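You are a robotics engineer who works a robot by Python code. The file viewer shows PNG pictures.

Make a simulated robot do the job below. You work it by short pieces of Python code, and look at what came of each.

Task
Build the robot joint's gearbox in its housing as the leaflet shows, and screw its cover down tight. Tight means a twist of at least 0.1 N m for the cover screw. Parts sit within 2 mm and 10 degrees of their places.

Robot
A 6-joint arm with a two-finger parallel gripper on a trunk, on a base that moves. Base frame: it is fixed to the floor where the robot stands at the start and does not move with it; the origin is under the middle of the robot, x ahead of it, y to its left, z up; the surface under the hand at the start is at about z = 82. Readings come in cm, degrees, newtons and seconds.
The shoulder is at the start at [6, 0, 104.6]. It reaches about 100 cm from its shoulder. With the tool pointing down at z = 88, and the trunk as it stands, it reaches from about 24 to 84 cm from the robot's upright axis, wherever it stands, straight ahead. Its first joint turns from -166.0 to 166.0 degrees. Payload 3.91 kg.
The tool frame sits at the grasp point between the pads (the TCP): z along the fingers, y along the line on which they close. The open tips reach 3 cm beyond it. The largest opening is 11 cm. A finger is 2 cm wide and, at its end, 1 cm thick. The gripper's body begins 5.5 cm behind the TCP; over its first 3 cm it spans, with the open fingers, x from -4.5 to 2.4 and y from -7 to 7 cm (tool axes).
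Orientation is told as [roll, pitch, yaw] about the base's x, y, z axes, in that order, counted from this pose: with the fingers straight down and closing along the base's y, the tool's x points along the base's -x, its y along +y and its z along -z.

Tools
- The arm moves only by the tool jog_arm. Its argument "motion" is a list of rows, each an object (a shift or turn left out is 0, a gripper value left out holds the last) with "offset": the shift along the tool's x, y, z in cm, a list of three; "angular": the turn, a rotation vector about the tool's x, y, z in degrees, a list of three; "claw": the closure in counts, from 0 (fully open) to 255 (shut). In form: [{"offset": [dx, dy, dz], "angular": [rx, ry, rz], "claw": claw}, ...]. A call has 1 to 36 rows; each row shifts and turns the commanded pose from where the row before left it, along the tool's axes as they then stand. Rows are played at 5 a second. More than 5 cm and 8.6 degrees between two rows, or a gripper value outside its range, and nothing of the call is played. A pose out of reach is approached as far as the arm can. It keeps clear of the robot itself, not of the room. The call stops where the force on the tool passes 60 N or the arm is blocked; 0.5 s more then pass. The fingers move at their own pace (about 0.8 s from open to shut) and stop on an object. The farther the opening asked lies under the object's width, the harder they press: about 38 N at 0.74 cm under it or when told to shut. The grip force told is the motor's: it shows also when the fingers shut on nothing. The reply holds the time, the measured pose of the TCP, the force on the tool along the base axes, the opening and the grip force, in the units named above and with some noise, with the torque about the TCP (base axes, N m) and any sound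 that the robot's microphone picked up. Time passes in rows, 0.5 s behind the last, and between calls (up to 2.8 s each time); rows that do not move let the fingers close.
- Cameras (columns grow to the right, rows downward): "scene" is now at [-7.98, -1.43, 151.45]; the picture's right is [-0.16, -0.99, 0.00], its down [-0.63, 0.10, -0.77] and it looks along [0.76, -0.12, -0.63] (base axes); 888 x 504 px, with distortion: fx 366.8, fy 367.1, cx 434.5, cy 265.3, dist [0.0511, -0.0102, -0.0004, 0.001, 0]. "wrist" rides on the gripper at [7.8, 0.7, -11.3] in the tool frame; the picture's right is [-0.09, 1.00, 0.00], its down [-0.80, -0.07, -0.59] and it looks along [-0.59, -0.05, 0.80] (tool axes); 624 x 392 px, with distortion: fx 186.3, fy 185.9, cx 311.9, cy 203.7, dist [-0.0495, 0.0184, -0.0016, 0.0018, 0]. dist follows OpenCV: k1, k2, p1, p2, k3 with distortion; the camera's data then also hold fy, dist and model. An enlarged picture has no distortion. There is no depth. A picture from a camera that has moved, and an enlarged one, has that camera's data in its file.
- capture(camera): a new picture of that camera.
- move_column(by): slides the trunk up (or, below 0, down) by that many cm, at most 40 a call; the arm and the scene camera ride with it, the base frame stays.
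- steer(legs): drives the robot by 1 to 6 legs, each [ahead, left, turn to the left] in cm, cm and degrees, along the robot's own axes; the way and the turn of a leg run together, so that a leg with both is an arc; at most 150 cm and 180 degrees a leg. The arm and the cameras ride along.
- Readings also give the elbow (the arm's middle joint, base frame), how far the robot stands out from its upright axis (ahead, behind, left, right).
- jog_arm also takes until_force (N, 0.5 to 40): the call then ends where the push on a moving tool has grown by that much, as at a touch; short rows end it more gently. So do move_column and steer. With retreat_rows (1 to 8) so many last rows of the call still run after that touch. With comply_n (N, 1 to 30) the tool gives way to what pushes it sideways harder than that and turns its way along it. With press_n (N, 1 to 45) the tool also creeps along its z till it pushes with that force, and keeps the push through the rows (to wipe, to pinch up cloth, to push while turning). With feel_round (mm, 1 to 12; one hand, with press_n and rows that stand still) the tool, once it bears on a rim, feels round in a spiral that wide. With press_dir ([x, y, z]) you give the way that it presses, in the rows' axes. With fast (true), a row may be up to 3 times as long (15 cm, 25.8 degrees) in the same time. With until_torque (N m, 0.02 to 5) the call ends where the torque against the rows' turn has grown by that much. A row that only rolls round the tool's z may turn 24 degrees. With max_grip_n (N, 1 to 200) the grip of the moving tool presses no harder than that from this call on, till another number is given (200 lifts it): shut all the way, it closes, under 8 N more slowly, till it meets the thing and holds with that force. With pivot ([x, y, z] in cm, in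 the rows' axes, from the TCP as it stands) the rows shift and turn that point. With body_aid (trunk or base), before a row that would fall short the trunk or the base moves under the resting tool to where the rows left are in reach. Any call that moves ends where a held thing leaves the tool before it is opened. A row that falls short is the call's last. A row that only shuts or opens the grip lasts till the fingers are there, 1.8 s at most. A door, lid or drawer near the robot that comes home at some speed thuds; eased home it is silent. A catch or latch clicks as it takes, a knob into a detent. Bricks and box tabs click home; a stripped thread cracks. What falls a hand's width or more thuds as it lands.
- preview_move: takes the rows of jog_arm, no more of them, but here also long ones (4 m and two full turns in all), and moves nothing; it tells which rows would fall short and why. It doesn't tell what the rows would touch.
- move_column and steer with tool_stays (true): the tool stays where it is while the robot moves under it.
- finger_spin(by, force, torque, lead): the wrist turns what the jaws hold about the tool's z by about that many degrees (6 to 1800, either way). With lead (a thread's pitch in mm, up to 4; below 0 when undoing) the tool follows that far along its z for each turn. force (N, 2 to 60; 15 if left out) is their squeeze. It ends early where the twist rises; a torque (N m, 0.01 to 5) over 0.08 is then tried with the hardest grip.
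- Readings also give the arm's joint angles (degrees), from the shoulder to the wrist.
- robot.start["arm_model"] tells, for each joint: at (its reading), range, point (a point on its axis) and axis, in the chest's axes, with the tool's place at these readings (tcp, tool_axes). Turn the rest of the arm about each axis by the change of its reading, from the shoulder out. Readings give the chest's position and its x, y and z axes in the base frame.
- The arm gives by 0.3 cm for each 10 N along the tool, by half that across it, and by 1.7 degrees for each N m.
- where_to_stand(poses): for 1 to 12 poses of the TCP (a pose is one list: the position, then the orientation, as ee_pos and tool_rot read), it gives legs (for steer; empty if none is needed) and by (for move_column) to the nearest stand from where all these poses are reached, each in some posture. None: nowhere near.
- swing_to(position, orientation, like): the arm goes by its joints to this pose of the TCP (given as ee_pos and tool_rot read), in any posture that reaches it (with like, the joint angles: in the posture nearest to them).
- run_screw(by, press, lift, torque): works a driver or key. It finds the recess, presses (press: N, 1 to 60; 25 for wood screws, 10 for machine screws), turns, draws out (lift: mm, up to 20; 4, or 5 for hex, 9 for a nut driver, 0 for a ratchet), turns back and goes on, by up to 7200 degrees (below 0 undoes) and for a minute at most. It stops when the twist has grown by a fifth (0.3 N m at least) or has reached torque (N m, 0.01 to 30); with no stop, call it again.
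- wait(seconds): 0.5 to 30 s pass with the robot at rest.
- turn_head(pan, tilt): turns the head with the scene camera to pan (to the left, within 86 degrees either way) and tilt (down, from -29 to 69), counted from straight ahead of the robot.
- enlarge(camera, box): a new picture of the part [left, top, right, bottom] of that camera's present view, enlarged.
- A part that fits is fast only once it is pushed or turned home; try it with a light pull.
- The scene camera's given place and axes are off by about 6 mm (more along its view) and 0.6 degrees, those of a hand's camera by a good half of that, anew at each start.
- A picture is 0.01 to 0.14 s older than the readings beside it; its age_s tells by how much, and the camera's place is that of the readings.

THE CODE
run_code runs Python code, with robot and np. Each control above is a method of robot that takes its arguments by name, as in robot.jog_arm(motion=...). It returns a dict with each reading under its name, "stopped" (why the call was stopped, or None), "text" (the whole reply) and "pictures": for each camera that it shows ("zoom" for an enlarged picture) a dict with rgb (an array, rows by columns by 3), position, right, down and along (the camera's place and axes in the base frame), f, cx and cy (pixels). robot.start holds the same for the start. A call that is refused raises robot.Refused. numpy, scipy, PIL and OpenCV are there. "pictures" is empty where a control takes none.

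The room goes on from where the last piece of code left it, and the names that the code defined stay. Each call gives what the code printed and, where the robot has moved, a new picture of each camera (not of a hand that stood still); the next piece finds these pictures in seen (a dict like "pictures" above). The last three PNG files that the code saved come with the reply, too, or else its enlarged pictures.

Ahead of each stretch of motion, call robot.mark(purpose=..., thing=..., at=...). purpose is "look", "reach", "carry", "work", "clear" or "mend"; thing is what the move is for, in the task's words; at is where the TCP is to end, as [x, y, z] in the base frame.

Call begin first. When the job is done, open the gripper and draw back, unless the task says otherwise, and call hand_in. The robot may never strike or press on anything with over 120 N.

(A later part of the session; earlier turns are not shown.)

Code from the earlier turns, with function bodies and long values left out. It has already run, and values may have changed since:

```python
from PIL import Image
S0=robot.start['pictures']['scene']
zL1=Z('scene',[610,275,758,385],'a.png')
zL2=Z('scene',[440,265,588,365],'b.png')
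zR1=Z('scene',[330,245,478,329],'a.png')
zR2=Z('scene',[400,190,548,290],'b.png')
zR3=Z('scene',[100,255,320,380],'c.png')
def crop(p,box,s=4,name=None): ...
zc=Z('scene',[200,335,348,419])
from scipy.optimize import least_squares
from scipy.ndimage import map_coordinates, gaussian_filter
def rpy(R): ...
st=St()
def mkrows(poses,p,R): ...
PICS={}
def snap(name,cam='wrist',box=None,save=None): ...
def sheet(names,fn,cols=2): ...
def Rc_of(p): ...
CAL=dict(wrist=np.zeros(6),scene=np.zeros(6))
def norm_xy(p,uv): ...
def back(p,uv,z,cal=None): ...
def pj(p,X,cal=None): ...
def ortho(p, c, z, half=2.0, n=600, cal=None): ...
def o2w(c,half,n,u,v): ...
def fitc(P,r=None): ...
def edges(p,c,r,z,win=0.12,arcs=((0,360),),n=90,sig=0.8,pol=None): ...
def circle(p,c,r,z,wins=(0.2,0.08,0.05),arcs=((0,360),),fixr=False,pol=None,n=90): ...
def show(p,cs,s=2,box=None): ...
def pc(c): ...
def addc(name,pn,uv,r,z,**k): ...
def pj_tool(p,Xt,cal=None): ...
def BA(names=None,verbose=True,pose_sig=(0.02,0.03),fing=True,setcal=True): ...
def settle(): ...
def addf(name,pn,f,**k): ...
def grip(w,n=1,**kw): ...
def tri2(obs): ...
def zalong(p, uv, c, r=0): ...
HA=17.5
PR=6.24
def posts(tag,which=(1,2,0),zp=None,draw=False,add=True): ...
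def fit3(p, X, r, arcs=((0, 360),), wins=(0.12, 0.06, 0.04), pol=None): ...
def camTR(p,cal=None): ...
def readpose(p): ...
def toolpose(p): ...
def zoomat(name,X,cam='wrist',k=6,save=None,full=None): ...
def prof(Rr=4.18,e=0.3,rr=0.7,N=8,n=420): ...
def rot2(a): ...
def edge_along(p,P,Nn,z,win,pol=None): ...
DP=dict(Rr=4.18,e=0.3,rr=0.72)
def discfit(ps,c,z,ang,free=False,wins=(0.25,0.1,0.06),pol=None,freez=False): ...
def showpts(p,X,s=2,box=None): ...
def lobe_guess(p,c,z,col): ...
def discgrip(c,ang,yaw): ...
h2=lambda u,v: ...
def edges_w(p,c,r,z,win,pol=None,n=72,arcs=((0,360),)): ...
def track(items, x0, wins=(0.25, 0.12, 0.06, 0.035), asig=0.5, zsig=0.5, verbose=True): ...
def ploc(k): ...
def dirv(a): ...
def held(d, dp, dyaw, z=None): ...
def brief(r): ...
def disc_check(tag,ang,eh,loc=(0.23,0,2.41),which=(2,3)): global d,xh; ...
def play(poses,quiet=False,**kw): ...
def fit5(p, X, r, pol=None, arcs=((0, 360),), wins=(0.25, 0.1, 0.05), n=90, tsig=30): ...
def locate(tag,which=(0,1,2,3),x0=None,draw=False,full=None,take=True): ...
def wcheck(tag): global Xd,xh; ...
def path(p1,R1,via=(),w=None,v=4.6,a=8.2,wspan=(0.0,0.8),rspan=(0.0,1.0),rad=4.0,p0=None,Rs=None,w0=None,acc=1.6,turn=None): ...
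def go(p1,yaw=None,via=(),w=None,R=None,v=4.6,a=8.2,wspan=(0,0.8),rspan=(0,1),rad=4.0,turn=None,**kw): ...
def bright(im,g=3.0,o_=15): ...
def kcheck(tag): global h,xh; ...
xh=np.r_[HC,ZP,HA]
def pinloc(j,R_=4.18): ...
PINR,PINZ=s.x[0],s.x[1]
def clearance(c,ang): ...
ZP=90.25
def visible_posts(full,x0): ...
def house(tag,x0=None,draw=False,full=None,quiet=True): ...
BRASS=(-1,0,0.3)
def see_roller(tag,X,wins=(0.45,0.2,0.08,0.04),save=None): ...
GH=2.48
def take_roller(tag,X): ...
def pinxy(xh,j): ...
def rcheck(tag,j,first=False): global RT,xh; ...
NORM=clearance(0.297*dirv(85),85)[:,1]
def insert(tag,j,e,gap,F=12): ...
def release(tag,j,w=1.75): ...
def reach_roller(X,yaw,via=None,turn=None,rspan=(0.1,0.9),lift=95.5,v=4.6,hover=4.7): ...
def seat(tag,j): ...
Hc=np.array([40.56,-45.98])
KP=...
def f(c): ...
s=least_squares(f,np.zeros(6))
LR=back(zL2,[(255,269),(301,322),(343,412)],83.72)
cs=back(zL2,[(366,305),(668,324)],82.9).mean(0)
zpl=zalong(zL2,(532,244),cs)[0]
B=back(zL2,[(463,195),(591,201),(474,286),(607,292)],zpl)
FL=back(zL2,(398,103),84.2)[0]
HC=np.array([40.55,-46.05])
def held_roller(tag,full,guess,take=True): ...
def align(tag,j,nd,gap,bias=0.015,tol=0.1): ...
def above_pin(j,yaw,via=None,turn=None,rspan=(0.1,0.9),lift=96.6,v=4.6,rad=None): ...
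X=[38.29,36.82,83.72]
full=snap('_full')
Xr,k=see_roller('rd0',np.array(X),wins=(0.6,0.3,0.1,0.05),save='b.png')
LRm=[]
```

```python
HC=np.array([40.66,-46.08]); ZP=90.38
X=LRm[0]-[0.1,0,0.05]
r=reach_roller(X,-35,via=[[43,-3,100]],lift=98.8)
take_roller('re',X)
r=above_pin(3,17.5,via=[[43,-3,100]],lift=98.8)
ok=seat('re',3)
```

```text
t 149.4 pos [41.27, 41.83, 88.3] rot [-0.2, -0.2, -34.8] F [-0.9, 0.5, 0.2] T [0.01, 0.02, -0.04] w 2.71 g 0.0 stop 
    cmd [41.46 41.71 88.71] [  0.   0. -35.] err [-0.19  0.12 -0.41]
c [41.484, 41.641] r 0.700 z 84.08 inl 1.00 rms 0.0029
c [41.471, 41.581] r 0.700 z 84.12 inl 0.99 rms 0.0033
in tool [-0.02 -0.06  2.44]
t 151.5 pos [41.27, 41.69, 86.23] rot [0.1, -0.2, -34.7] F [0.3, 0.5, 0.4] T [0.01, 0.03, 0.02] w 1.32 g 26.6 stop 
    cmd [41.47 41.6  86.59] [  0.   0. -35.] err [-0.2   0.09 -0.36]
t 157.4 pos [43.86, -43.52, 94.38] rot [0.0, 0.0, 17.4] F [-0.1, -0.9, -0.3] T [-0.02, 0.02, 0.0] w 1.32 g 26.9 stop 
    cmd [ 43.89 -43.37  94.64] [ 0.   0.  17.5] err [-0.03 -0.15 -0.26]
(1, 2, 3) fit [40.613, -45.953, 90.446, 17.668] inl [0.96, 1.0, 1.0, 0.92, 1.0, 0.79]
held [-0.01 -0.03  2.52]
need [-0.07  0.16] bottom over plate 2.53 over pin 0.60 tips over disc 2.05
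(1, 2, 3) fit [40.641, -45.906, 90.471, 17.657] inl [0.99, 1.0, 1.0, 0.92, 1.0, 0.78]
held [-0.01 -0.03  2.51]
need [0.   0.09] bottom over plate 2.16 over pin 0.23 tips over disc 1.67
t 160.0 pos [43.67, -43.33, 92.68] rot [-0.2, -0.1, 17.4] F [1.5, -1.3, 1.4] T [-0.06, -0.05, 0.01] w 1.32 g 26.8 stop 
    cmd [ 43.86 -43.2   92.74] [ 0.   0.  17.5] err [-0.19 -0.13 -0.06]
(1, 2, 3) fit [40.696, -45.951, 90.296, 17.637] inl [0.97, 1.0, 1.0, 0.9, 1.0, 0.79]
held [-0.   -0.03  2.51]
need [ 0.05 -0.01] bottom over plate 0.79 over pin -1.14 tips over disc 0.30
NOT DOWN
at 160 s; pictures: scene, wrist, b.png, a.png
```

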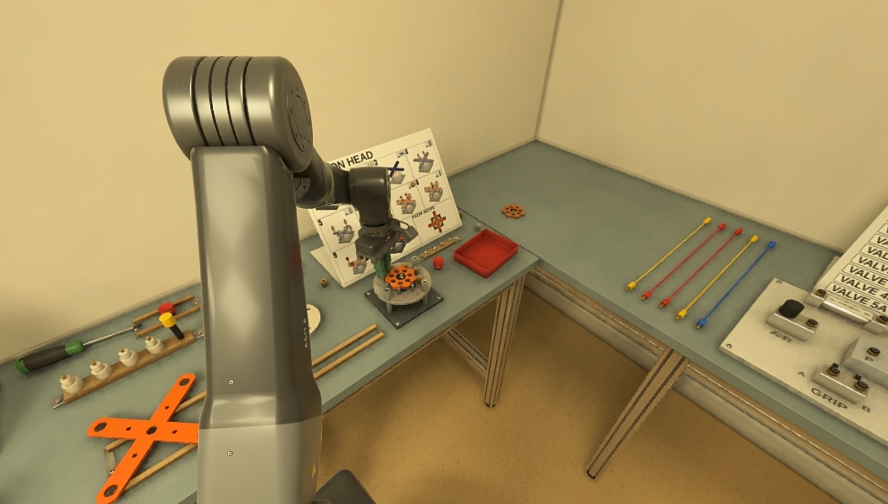

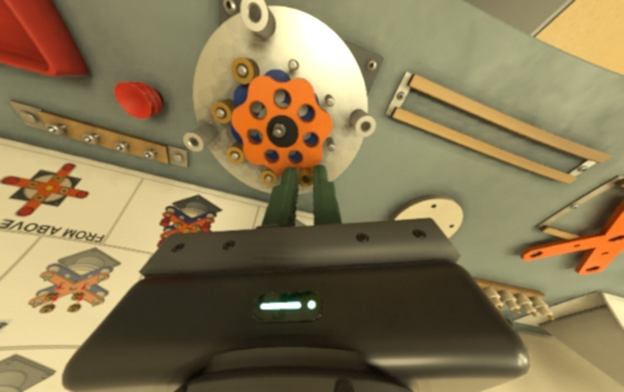

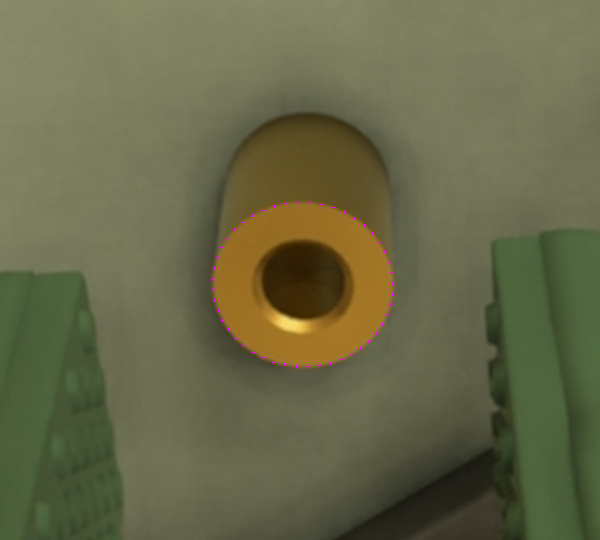

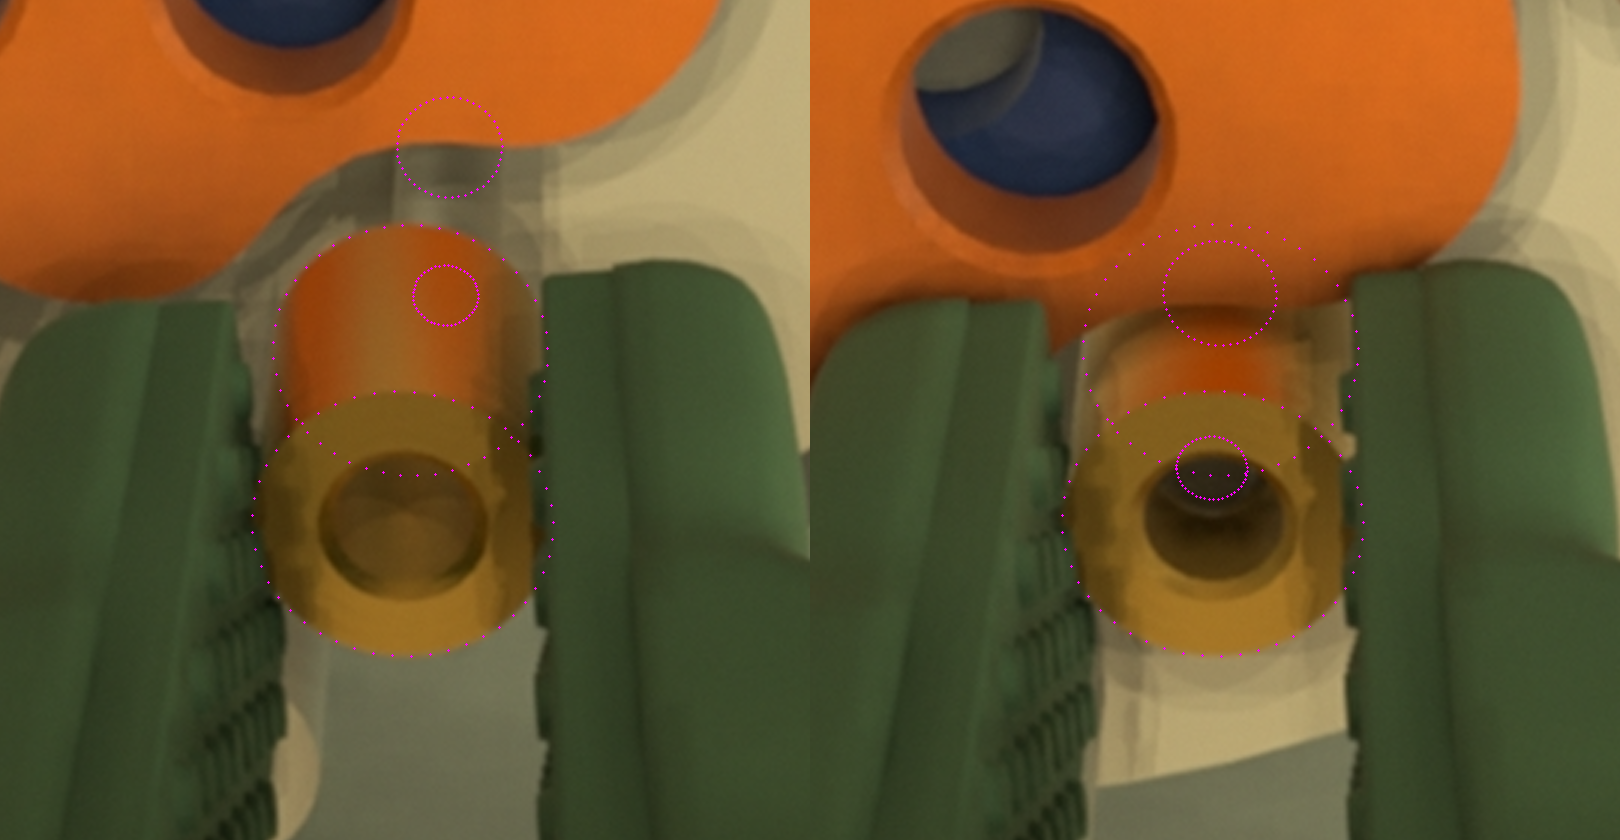

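```python
r=play(path(st.p+[0.02,-0.01,-0.22],st.R,v=0.15),until_force=8)
im=release('re6',3); im.save('a.png')
def insert(tag,j,e,gap,F=12):
    depth=st.p[2]-3-(xh[2]-0.85)-0.03
    q=st.p+np.r_[e*0.6,-0.05]; q2=np.r_[q[:2],st.p[2]-depth]
    r=play([(q,st.R.copy(),None)]+path(q2,st.R,p0=q,v=0.25),until_force=F)
    return rcheck(tag,j)
```

```text
t 160.7 pos [43.67, -43.33, 92.68] rot [-0.1, 0.0, 17.4] F [-0.7, -0.2, 5.3] T [-0.03, 0.06, 0.01] w 1.32 g 26.6 stop 
    cmd [ 43.88 -43.21  92.52] [ 0.   0.  17.5] err [-0.21 -0.12  0.16]
F [0.5, -0.6, 0.6] w 1.8
(1, 2, 3) fit [40.695, -45.938, 90.083, 17.659] inl [0.97, 1.0, 1.0, 0.92, 1.0, 0.78]
at 162 s; pictures: scene, wrist, a.png
```

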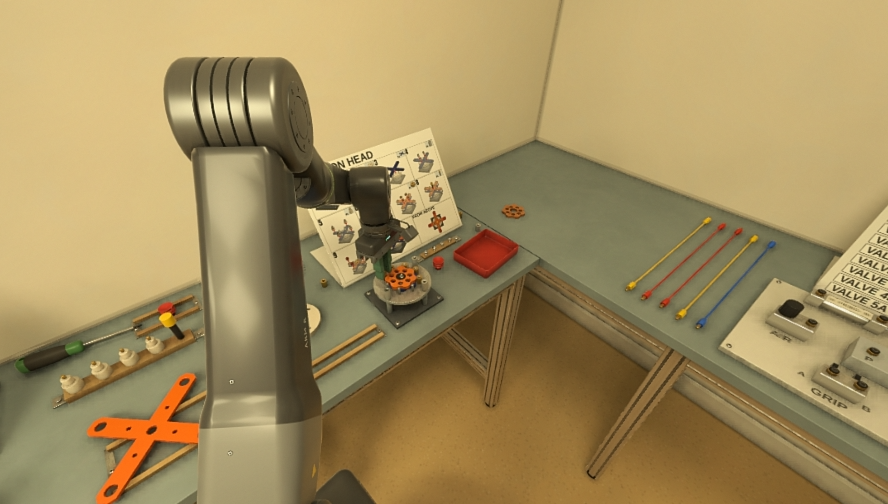

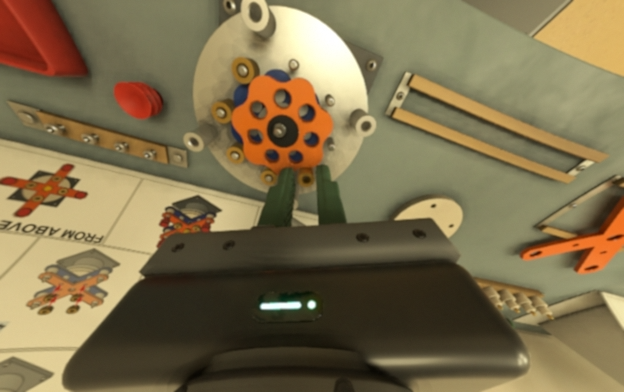

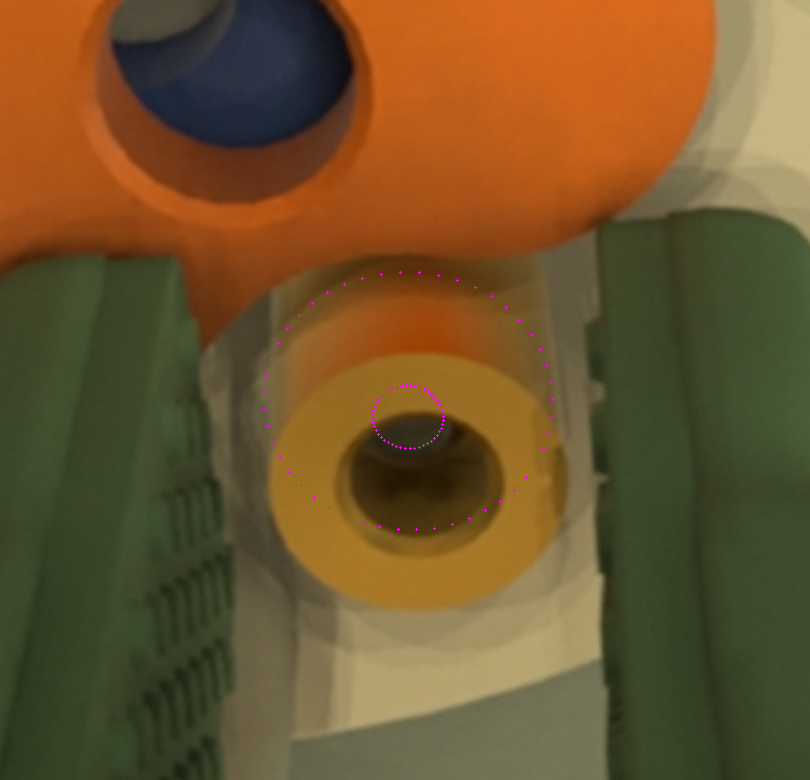

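```python
full=snap('_full'); xh=house('re7',x0=np.r_[40.695,-45.938,90.083,17.659],full=full)
pa=zoomat('re7a',[*xh[:2],xh[2]-1.85],k=3,full=full); pb=zoomat('re7b',[*(xh[:2]+3*dirv(225)),xh[2]-1.85],full=full)
cb=xh[:2]+0.297*dirv(xh[3]-112.5); P,Nn=prof(DP['Rr'],DP['e'],DP['rr'],n=210); P=P@rot2(xh[3]-112.5).T+cb
do,Po=discfit(pa,xh[:2]+0.297*dirv(xh[3]+67.5),xh[2]-0.85,xh[3]+67.5,wins=(0.15,0.08,0.05)); print('orange rel',do[:2]-xh[:2]-0.297*dirv(xh[3]+67.5),do[2]-xh[3]-67.5)
showpts(pb,np.c_[P,np.full(len(P),xh[2]-1.85)],2).save('a.png')
showpts(pa,np.c_[P,np.full(len(P),xh[2]-1.85)],2).save('b.png')
zoomat('re7s',[*HC,89],cam='scene',save='c.png')
```

```text
(1, 2, 3) fit [40.698, -45.939, 90.083, 17.651] inl [0.96, 1.0, 1.0, 0.92, 1.0, 0.78]
disc [40.703, -45.637, 86.383, 3.445, 0.297, 89.233] inl 0.70 n 210
orange rel [-0.02  0.01] 1.232130241377135
at 162 s; pictures: a.png, b.png, c.png
```

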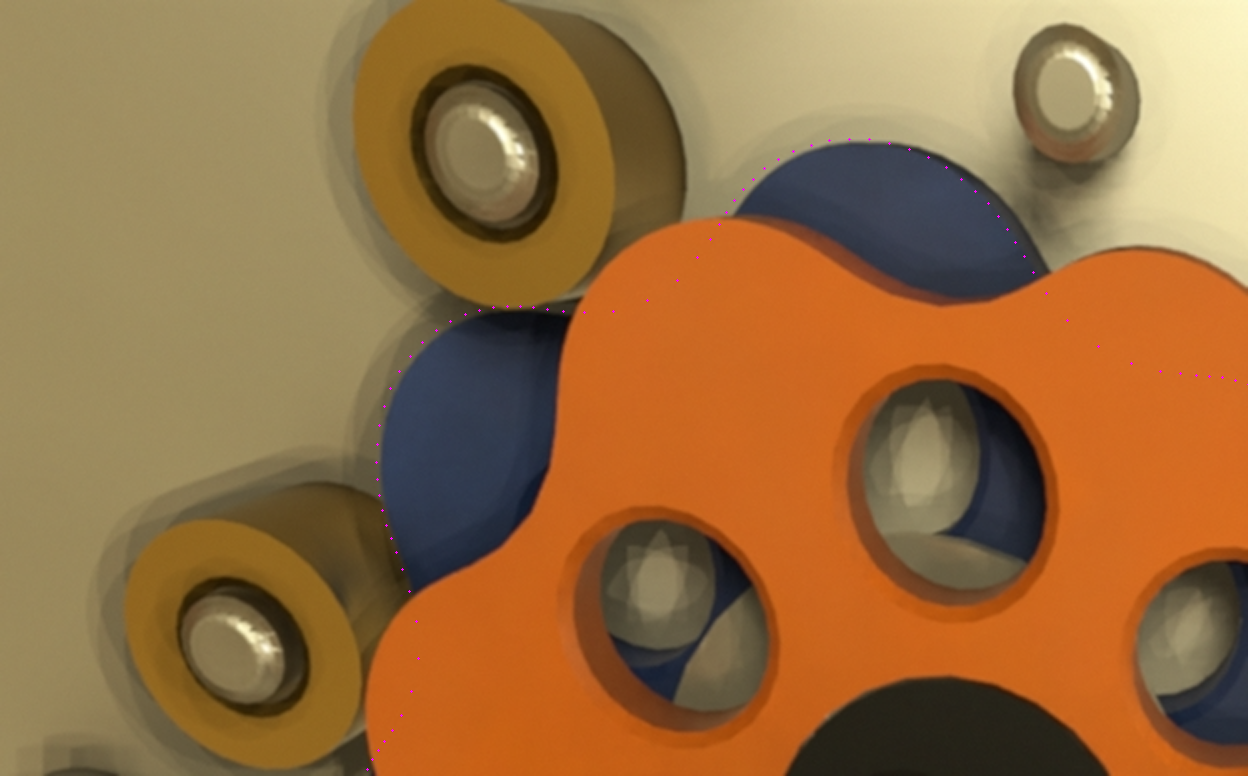

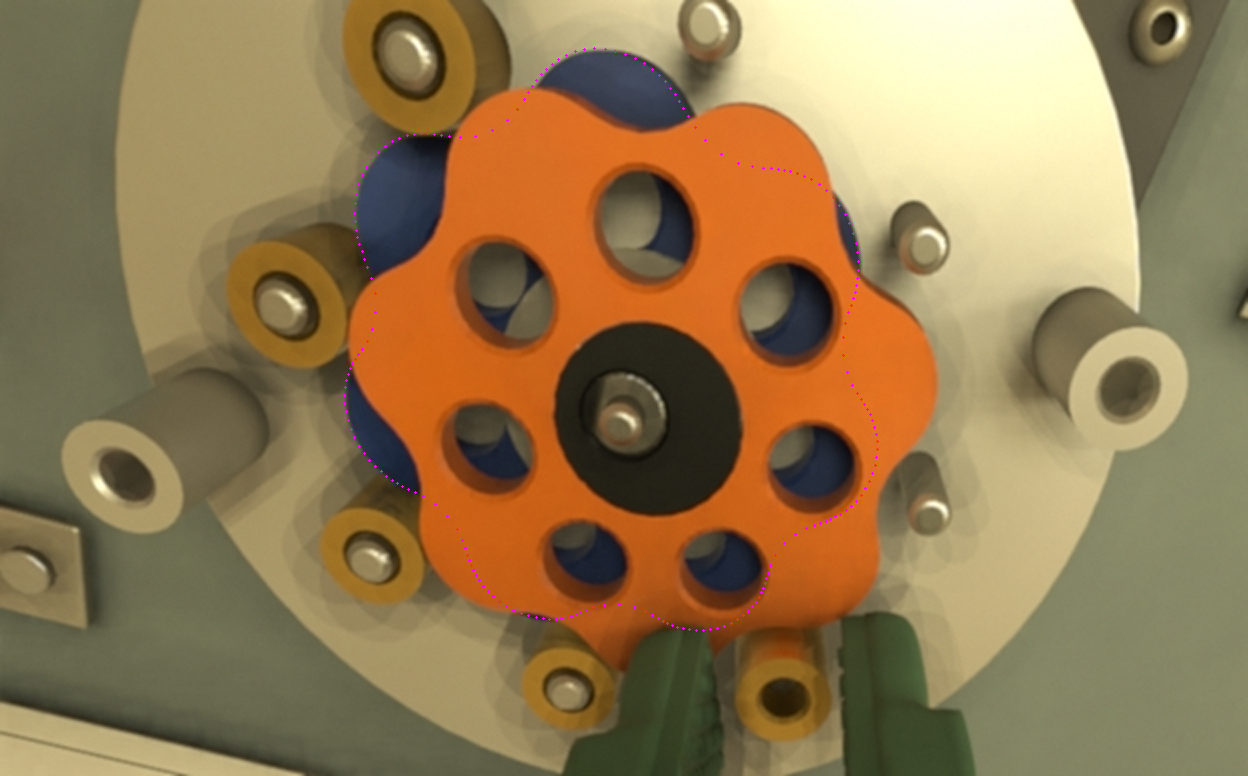

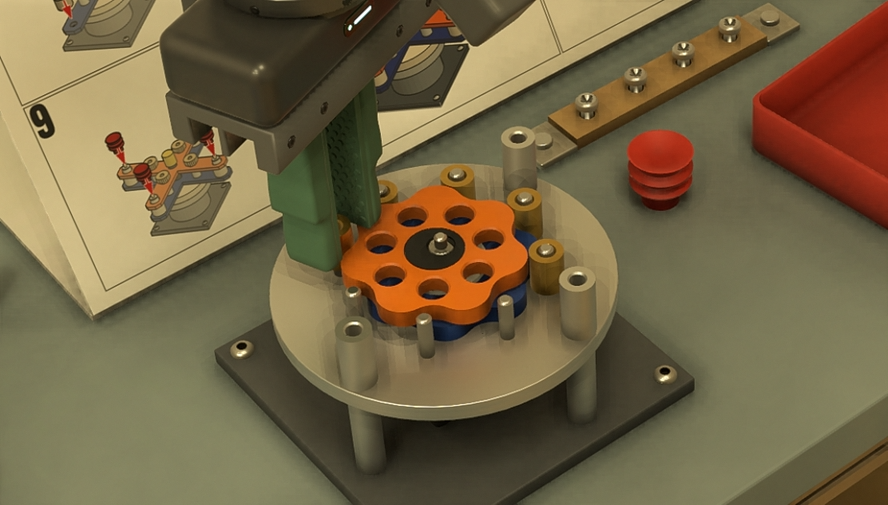

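```python
def bluefit(ps,xh,x0=None):
    z=xh[2]-1.85; c0_=xh[:2]+0.297*dirv(xh[3]-112.5); x=np.r_[c0_,xh[3]-112.5] if x0 is None else x0
    P0,N0=prof(DP['Rr'],DP['e'],DP['rr'],n=420)
    mdl=lambda x:(P0@rot2(x[2]).T+x[:2],N0@rot2(x[2]).T)
    for w in (0.15,0.08,0.05):
        P,Nn=mdl(x); E=[]
        for p in ps:
            uv,i=edge_along(p,P,Nn,z,w,(1,0.5,-0.6))
            if not len(i): continue
            col=lambda Q:np.stack([map_coordinates(p['_g'][...,k],pj(p,np.c_[Q,np.full(len(Q),z)]).T[::-1],order=1,mode='nearest') for k in range(3)],1)
            B=back(p,uv,z)[:,:2]; ci=col(B-0.08*Nn[i]); co=col(B+0.08*Nn[i])
            o_,_=camTR(p); away=((P[i]-o_[:2])*Nn[i]).sum(1)>-0.3
            ok=(ci[:,2]>ci[:,0]*1.15)&(co[:,0]>co[:,2])&(co[:,0]<1.6*co[:,1])&away
            E.append((p,uv[ok],i[ok]))
        def f(y):
            P,Nn=mdl(y); return np.concatenate([((back(p,uv,z)[:,:2]-P[i])*Nn[i]).sum(1) for p,uv,i in E if len(i)])
        x=least_squares(f,x,loss='cauchy',f_scale=0.01).x
    print('blue rel',np.round(x[:2]-c0_,3),round(x[2]-xh[3]+112.5,2),'n',len(f(x)),'inl',(np.abs(f(x))<0.02).mean())
    return x[:2]-c0_,x[2]-xh[3]+112.5
pc_=zoomat('re7c',[*(xh[:2]+3*dirv(300)),xh[2]-1.85],full=full); pd_=zoomat('re7d',[*(xh[:2]+3*dirv(160)),xh[2]-1.85],full=full)
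db,ab=bluefit([pb,pc_,pd_],xh)
print(np.c_[clearance(0.297*dirv(85)+[-0.02,0.01],86.23),clearance(0.297*dirv(-95)+db,-95+ab)])
k=fit3(PICS['re6'],[*pinxy(xh,3),xh[2]-0.05],0.7,wins=(0.15,0.06,0.04),pol=None); pc(k); print(k['c']-pinxy(xh,3),k['z']-xh[2]+2.65)
```

```text
blue rel [0.02 0.02] -0.04 n 119 inl 0.8991596638655462
[[   0.08  -95.46    0.09  -90.95]
 [   0.11  -67.33    0.06  -16.43]
 [   0.13  -34.99    0.05   23.47]
 [   0.13    7.98    0.05   55.68]
 [   0.04  108.41    0.05   85.11]
 [   0.    164.01    0.06  115.66]
 [   0.02 -156.65    0.07  147.09]
 [   0.05 -125.2     0.09 -173.73]]
c [44.005, -43.139] r 0.700 z 89.85 inl 0.99 rms 0.0104
[0.08 0.08] 2.413922779264263
at 162 s; pictures: 547_zoom.png, 548_zoom.png
```

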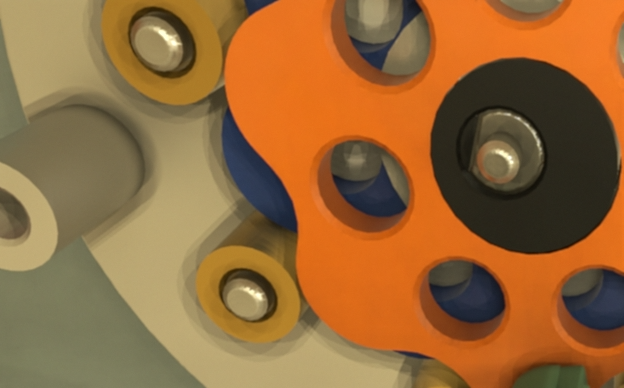

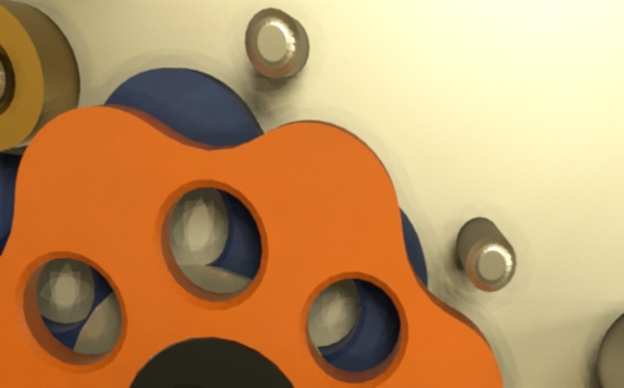

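```python
robot.mark(purpose='mend',thing='brass roller',at=[43.9,-43.13,92.45])
q=st.p+st.R@[0,0.08,-0.25]
r=play([(q,st.R.copy(),1.8),(q,st.R.copy(),0.8),(q,st.R.copy(),0.8)])
nd,gap,im=rcheck('re8',3)
r=play(path(st.p+np.r_[0.03*dirv(80),-(st.p[2]-3-(xh[2]-0.85)-0.02)],st.R,v=0.12),until_force=8)
nd,gap,im2=rcheck('re9',3); sheet([im,im2],'a.png')
```

```text
t 163.3 pos [43.86, -43.15, 92.71] rot [-0.1, -0.1, 17.3] F [1.4, -1.7, -0.3] T [-0.04, -0.04, 0.01] w 1.3 g 22.5 stop 
    mean force: [1.87, -1.66, -0.19]
    cmd [ 43.86 -43.13  92.77] [ 0.   0.  17.5] err [ 0.   -0.02 -0.06]
(1, 2, 3) fit [40.638, -45.931, 90.405, 17.622] inl [0.99, 1.0, 1.0, 0.88, 1.0, 0.78]
held [-0.08 -0.03  2.61]
need [-0.08 -0.07] bottom over plate 0.60 over pin -1.33 tips over disc 0.22
t 164.0 pos [43.86, -43.14, 92.69] rot [-0.2, -0.1, 17.3] F [1.4, -1.3, 3.7] T [-0.04, -0.05, 0.0] w 1.3 g 22.2 stop 
    cmd [ 43.86 -43.1   92.58] [ 0.   0.  17.5] err [-0.   -0.04  0.11]
(1, 2, 3) fit [40.645, -45.897, 90.218, 17.569] inl [1.0, 1.0, 1.0, 0.98, 1.0, 0.79]
held [-0.07 -0.03  2.59]
need [-0.06 -0.07] bottom over plate 0.62 over pin -1.31 tips over disc 0.21
at 164 s; pictures: scene, wrist, a.png
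```

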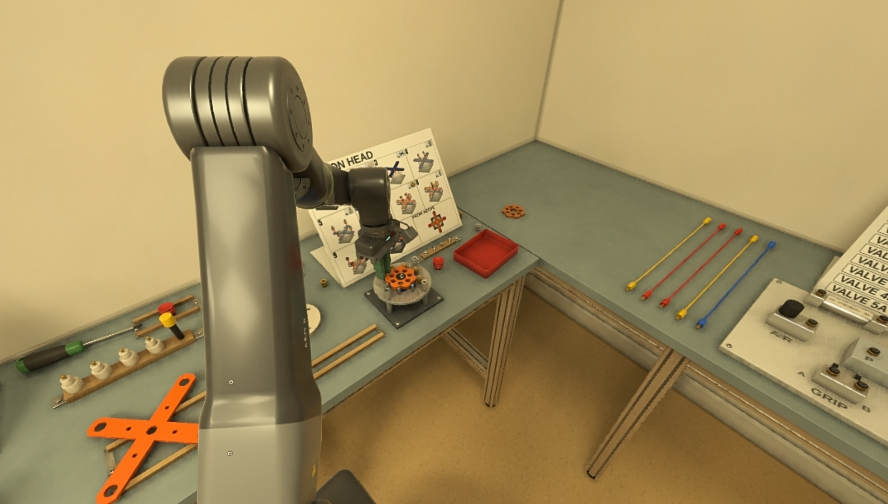

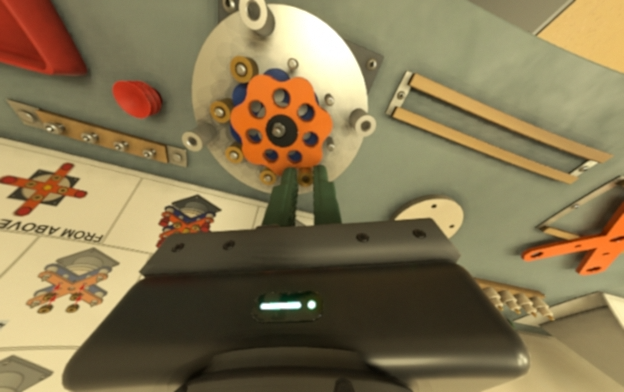

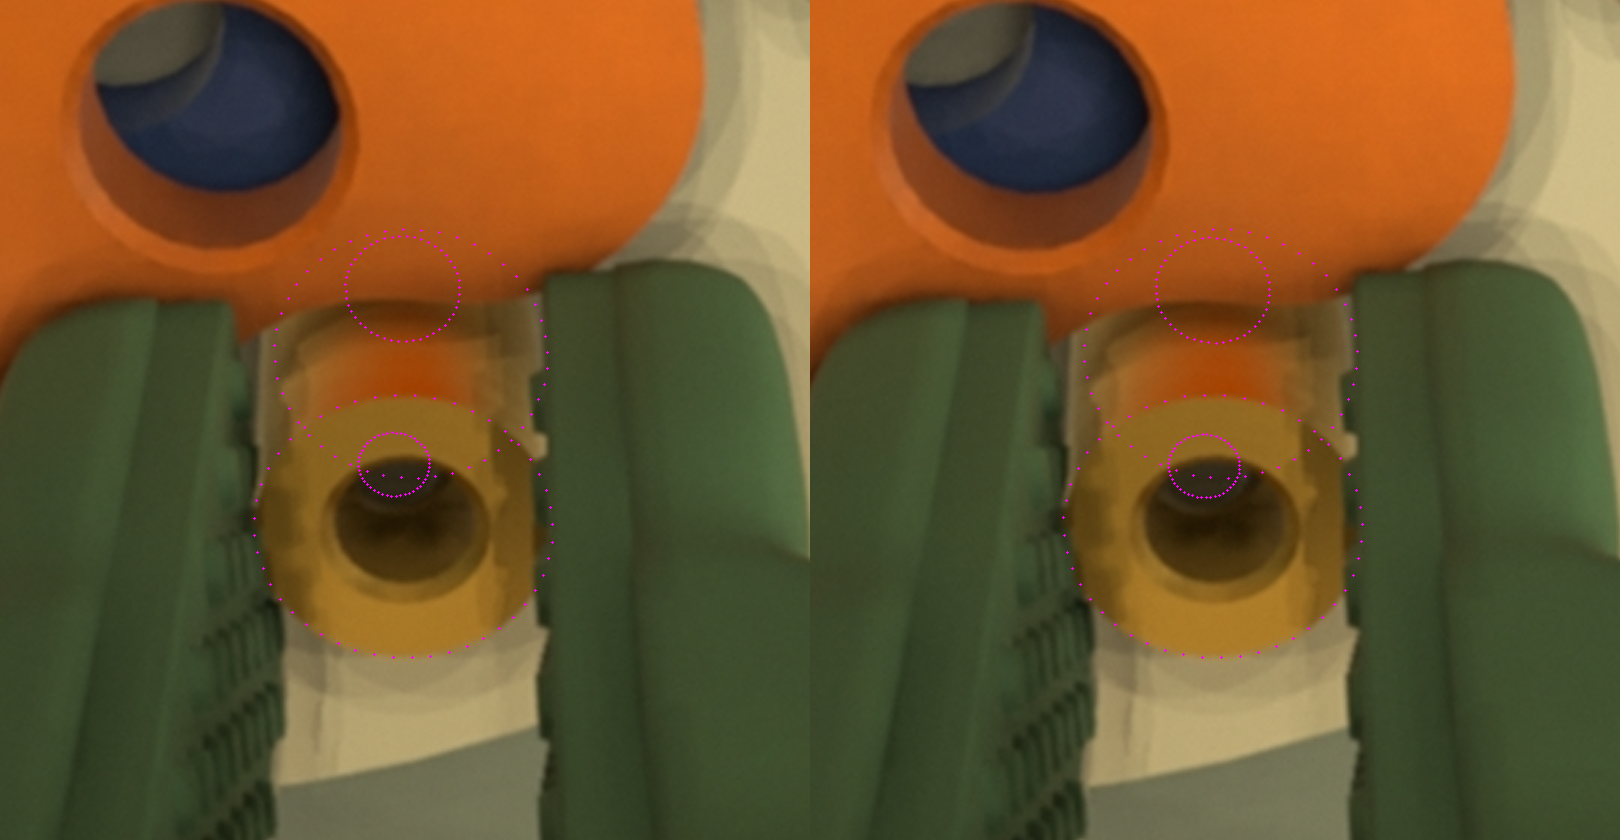

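```python
q1=st.p+[0,0,0.32]; q2=q1+np.r_[0.17*dirv(35),0]
r=play([(q1,st.R.copy(),None),(q2,st.R.copy(),None)]+[(q2,st.R.copy(),None)]*2)
nd,gap,im=rcheck('re10',3)
r=play(path(st.p+[0,0,-0.4],st.R,v=0.12),until_force=8)
nd,gap,im2=rcheck('re11',3); sheet([im,im2],'a.png')
```

```text
t 164.9 pos [43.87, -43.12, 92.76] rot [-0.5, 0.1, 17.3] F [0.8, -7.6, -2.0] T [-0.16, -0.03, 0.03] w 1.3 g 22.2 stop 
    mean force: [0.81, -6.87, -1.92]
    cmd [ 44.  -43.   92.9] [ 0.   0.  17.5] err [-0.13 -0.12 -0.14]
(1, 2, 3) fit [40.775, -45.815, 90.448, 17.651] inl [0.97, 1.0, 0.92, 0.93, 1.0, 0.76]
held [-0.06 -0.04  2.57]
need [-0.06 -0.07] bottom over plate 0.73 over pin -1.21 tips over disc 0.30
t 166.0 pos [43.89, -43.12, 92.69] rot [-0.5, 0.2, 17.3] F [-2.2, -5.5, 3.7] T [-0.18, 0.1, -0.04] w 1.3 g 22.5 stop 
    cmd [ 44.  -43.   92.5] [ 0.   0.  17.5] err [-0.11 -0.12  0.19]
(1, 2, 3) fit [40.76, -45.81, 90.117, 17.658] inl [0.97, 1.0, 1.0, 0.98, 1.0, 0.78]
held [-0.09 -0.04  2.62]
need [-0.11 -0.08] bottom over plate 0.60 over pin -1.33 tips over disc 0.23
at 166 s; pictures: scene, wrist, a.png
```

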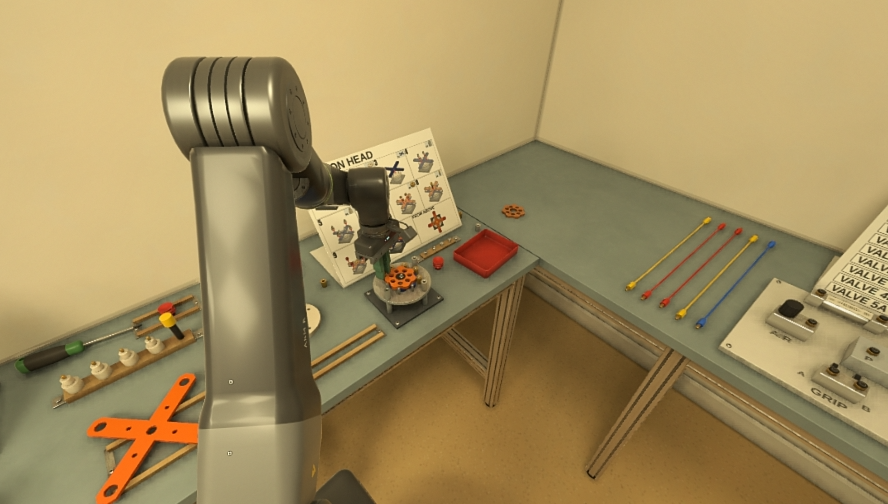

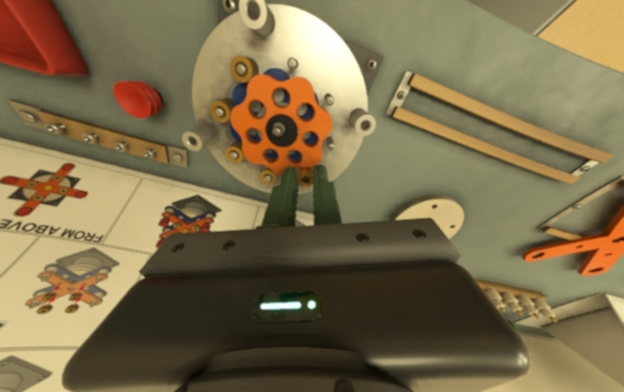

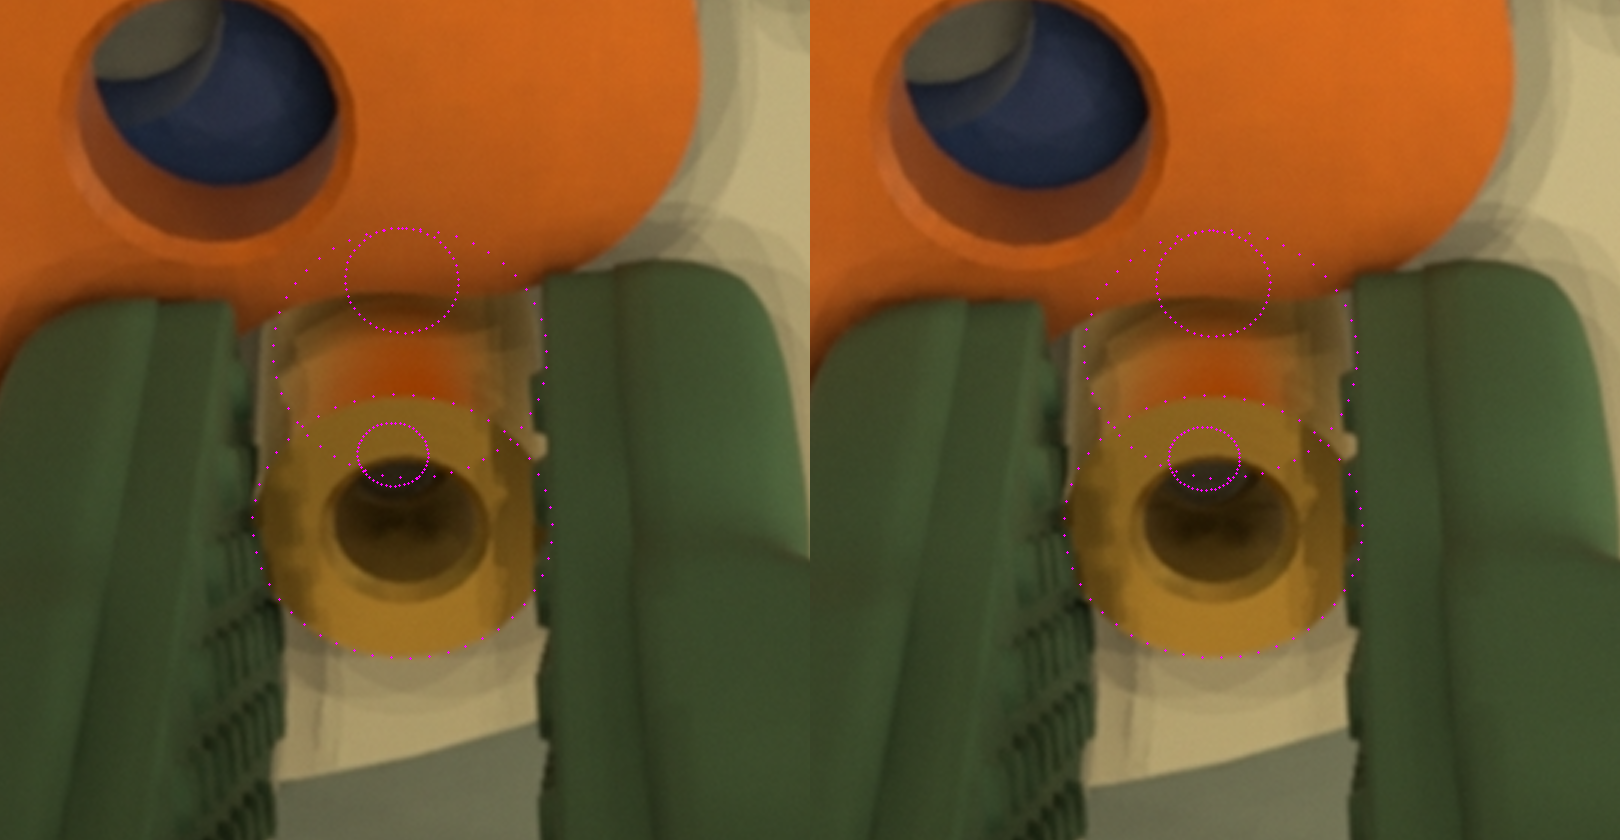

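```python
P=pinxy(xh,3); print(P, st.p)
q1=st.p+[0,0,0.42]; q2=q1+np.r_[0.42*dirv(243),0]
r=play([(q1,st.R.copy(),None),((q1+q2)/2,st.R.copy(),None),(q2,st.R.copy(),None)]+[(q2,st.R.copy(),None)]*2)
nd,gap,im=rcheck('re12',3)
r=play(path(st.p+[0,0,-0.42],st.R,v=0.12),until_force=8)
nd,gap,im2=rcheck('re13',3); sheet([im,im2],'a.png')
```

```text
[ 43.98 -43.09] [ 44.  -43.   92.5]
t 167.1 pos [43.72, -43.18, 92.81] rot [0.1, -0.2, 17.5] F [2.6, 1.4, 0.2] T [0.08, -0.09, -0.02] w 1.3 g 22.5 stop 
    mean force: [2.24, 1.39, 0.32]
    cmd [ 43.81 -43.38  92.92] [ 0.   0.  17.5] err [-0.09  0.2  -0.11]
(1, 2, 3) fit [40.626, -46.122, 90.383, 17.613] inl [0.97, 1.0, 1.0, 0.9, 1.0, 0.78]
held [ 0.02 -0.03  2.45]
need [0.05 0.  ] bottom over plate 0.94 over pin -1.00 tips over disc 0.38
t 168.2 pos [43.84, -43.24, 92.67] rot [0.2, -0.2, 17.5] F [3.0, 5.1, 6.9] T [0.11, -0.08, -0.01] w 1.3 g 22.6 stop 
    cmd [ 43.81 -43.38  92.5 ] [ 0.   0.  17.5] err [0.03 0.14 0.17]
(1, 2, 3) fit [40.635, -46.097, 90.141, 17.623] inl [0.99, 1.0, 1.0, 0.9, 1.0, 0.78]
held [ 0.06 -0.02  2.38]
need [0.1  0.03] bottom over plate 0.83 over pin -1.10 tips over disc 0.20
at 168 s; pictures: scene, wrist, a.png
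```

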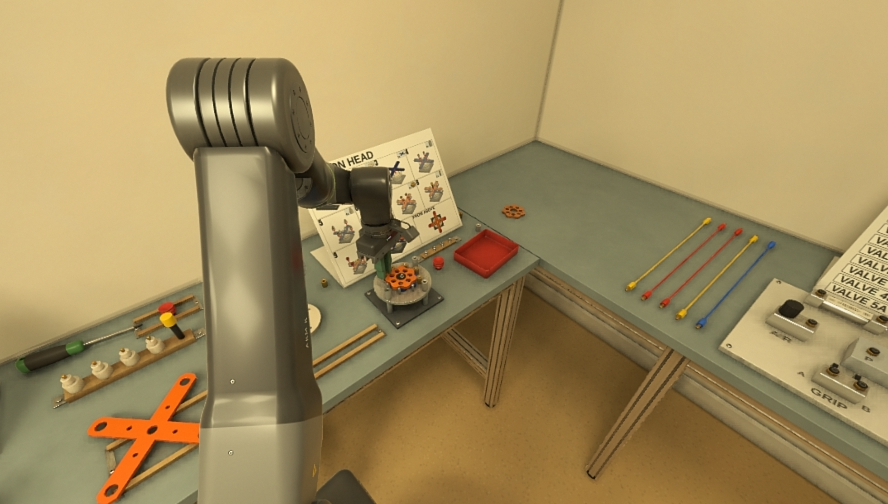

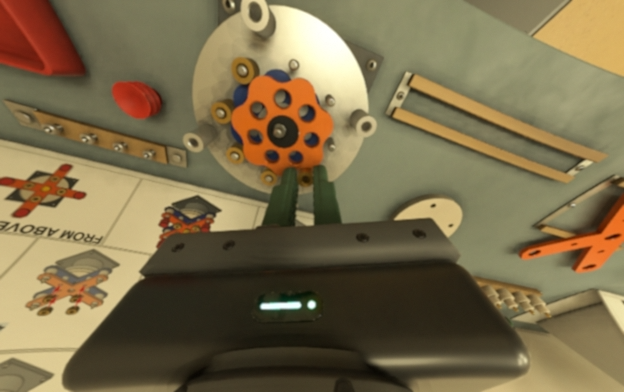

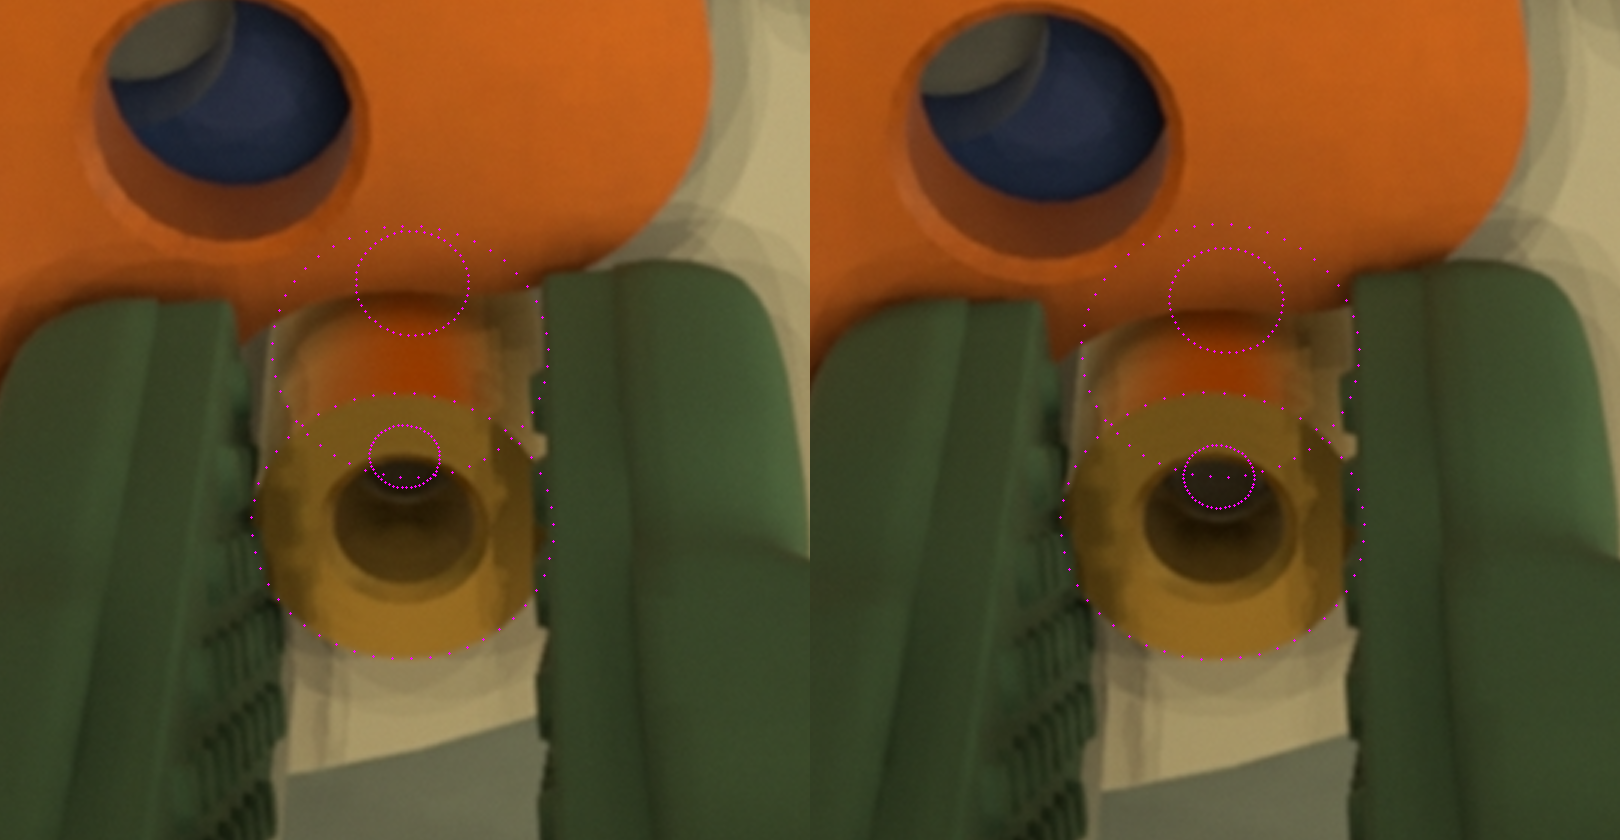

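```python
im=release('re14',3); 
ps=zoomat('re14s',[*pinxy(xh,3),89.5],cam='scene'); sheet([im,crop(ps,(340,150,540,350),4)],'a.png')
```

```text
F [-0.2, -0.1, -0.5] w 1.82
(1, 2, 3) fit [40.608, -46.121, 90.135, 17.653] inl [0.99, 1.0, 1.0, 0.92, 1.0, 0.78]
at 170 s; pictures: scene, wrist, a.png
```

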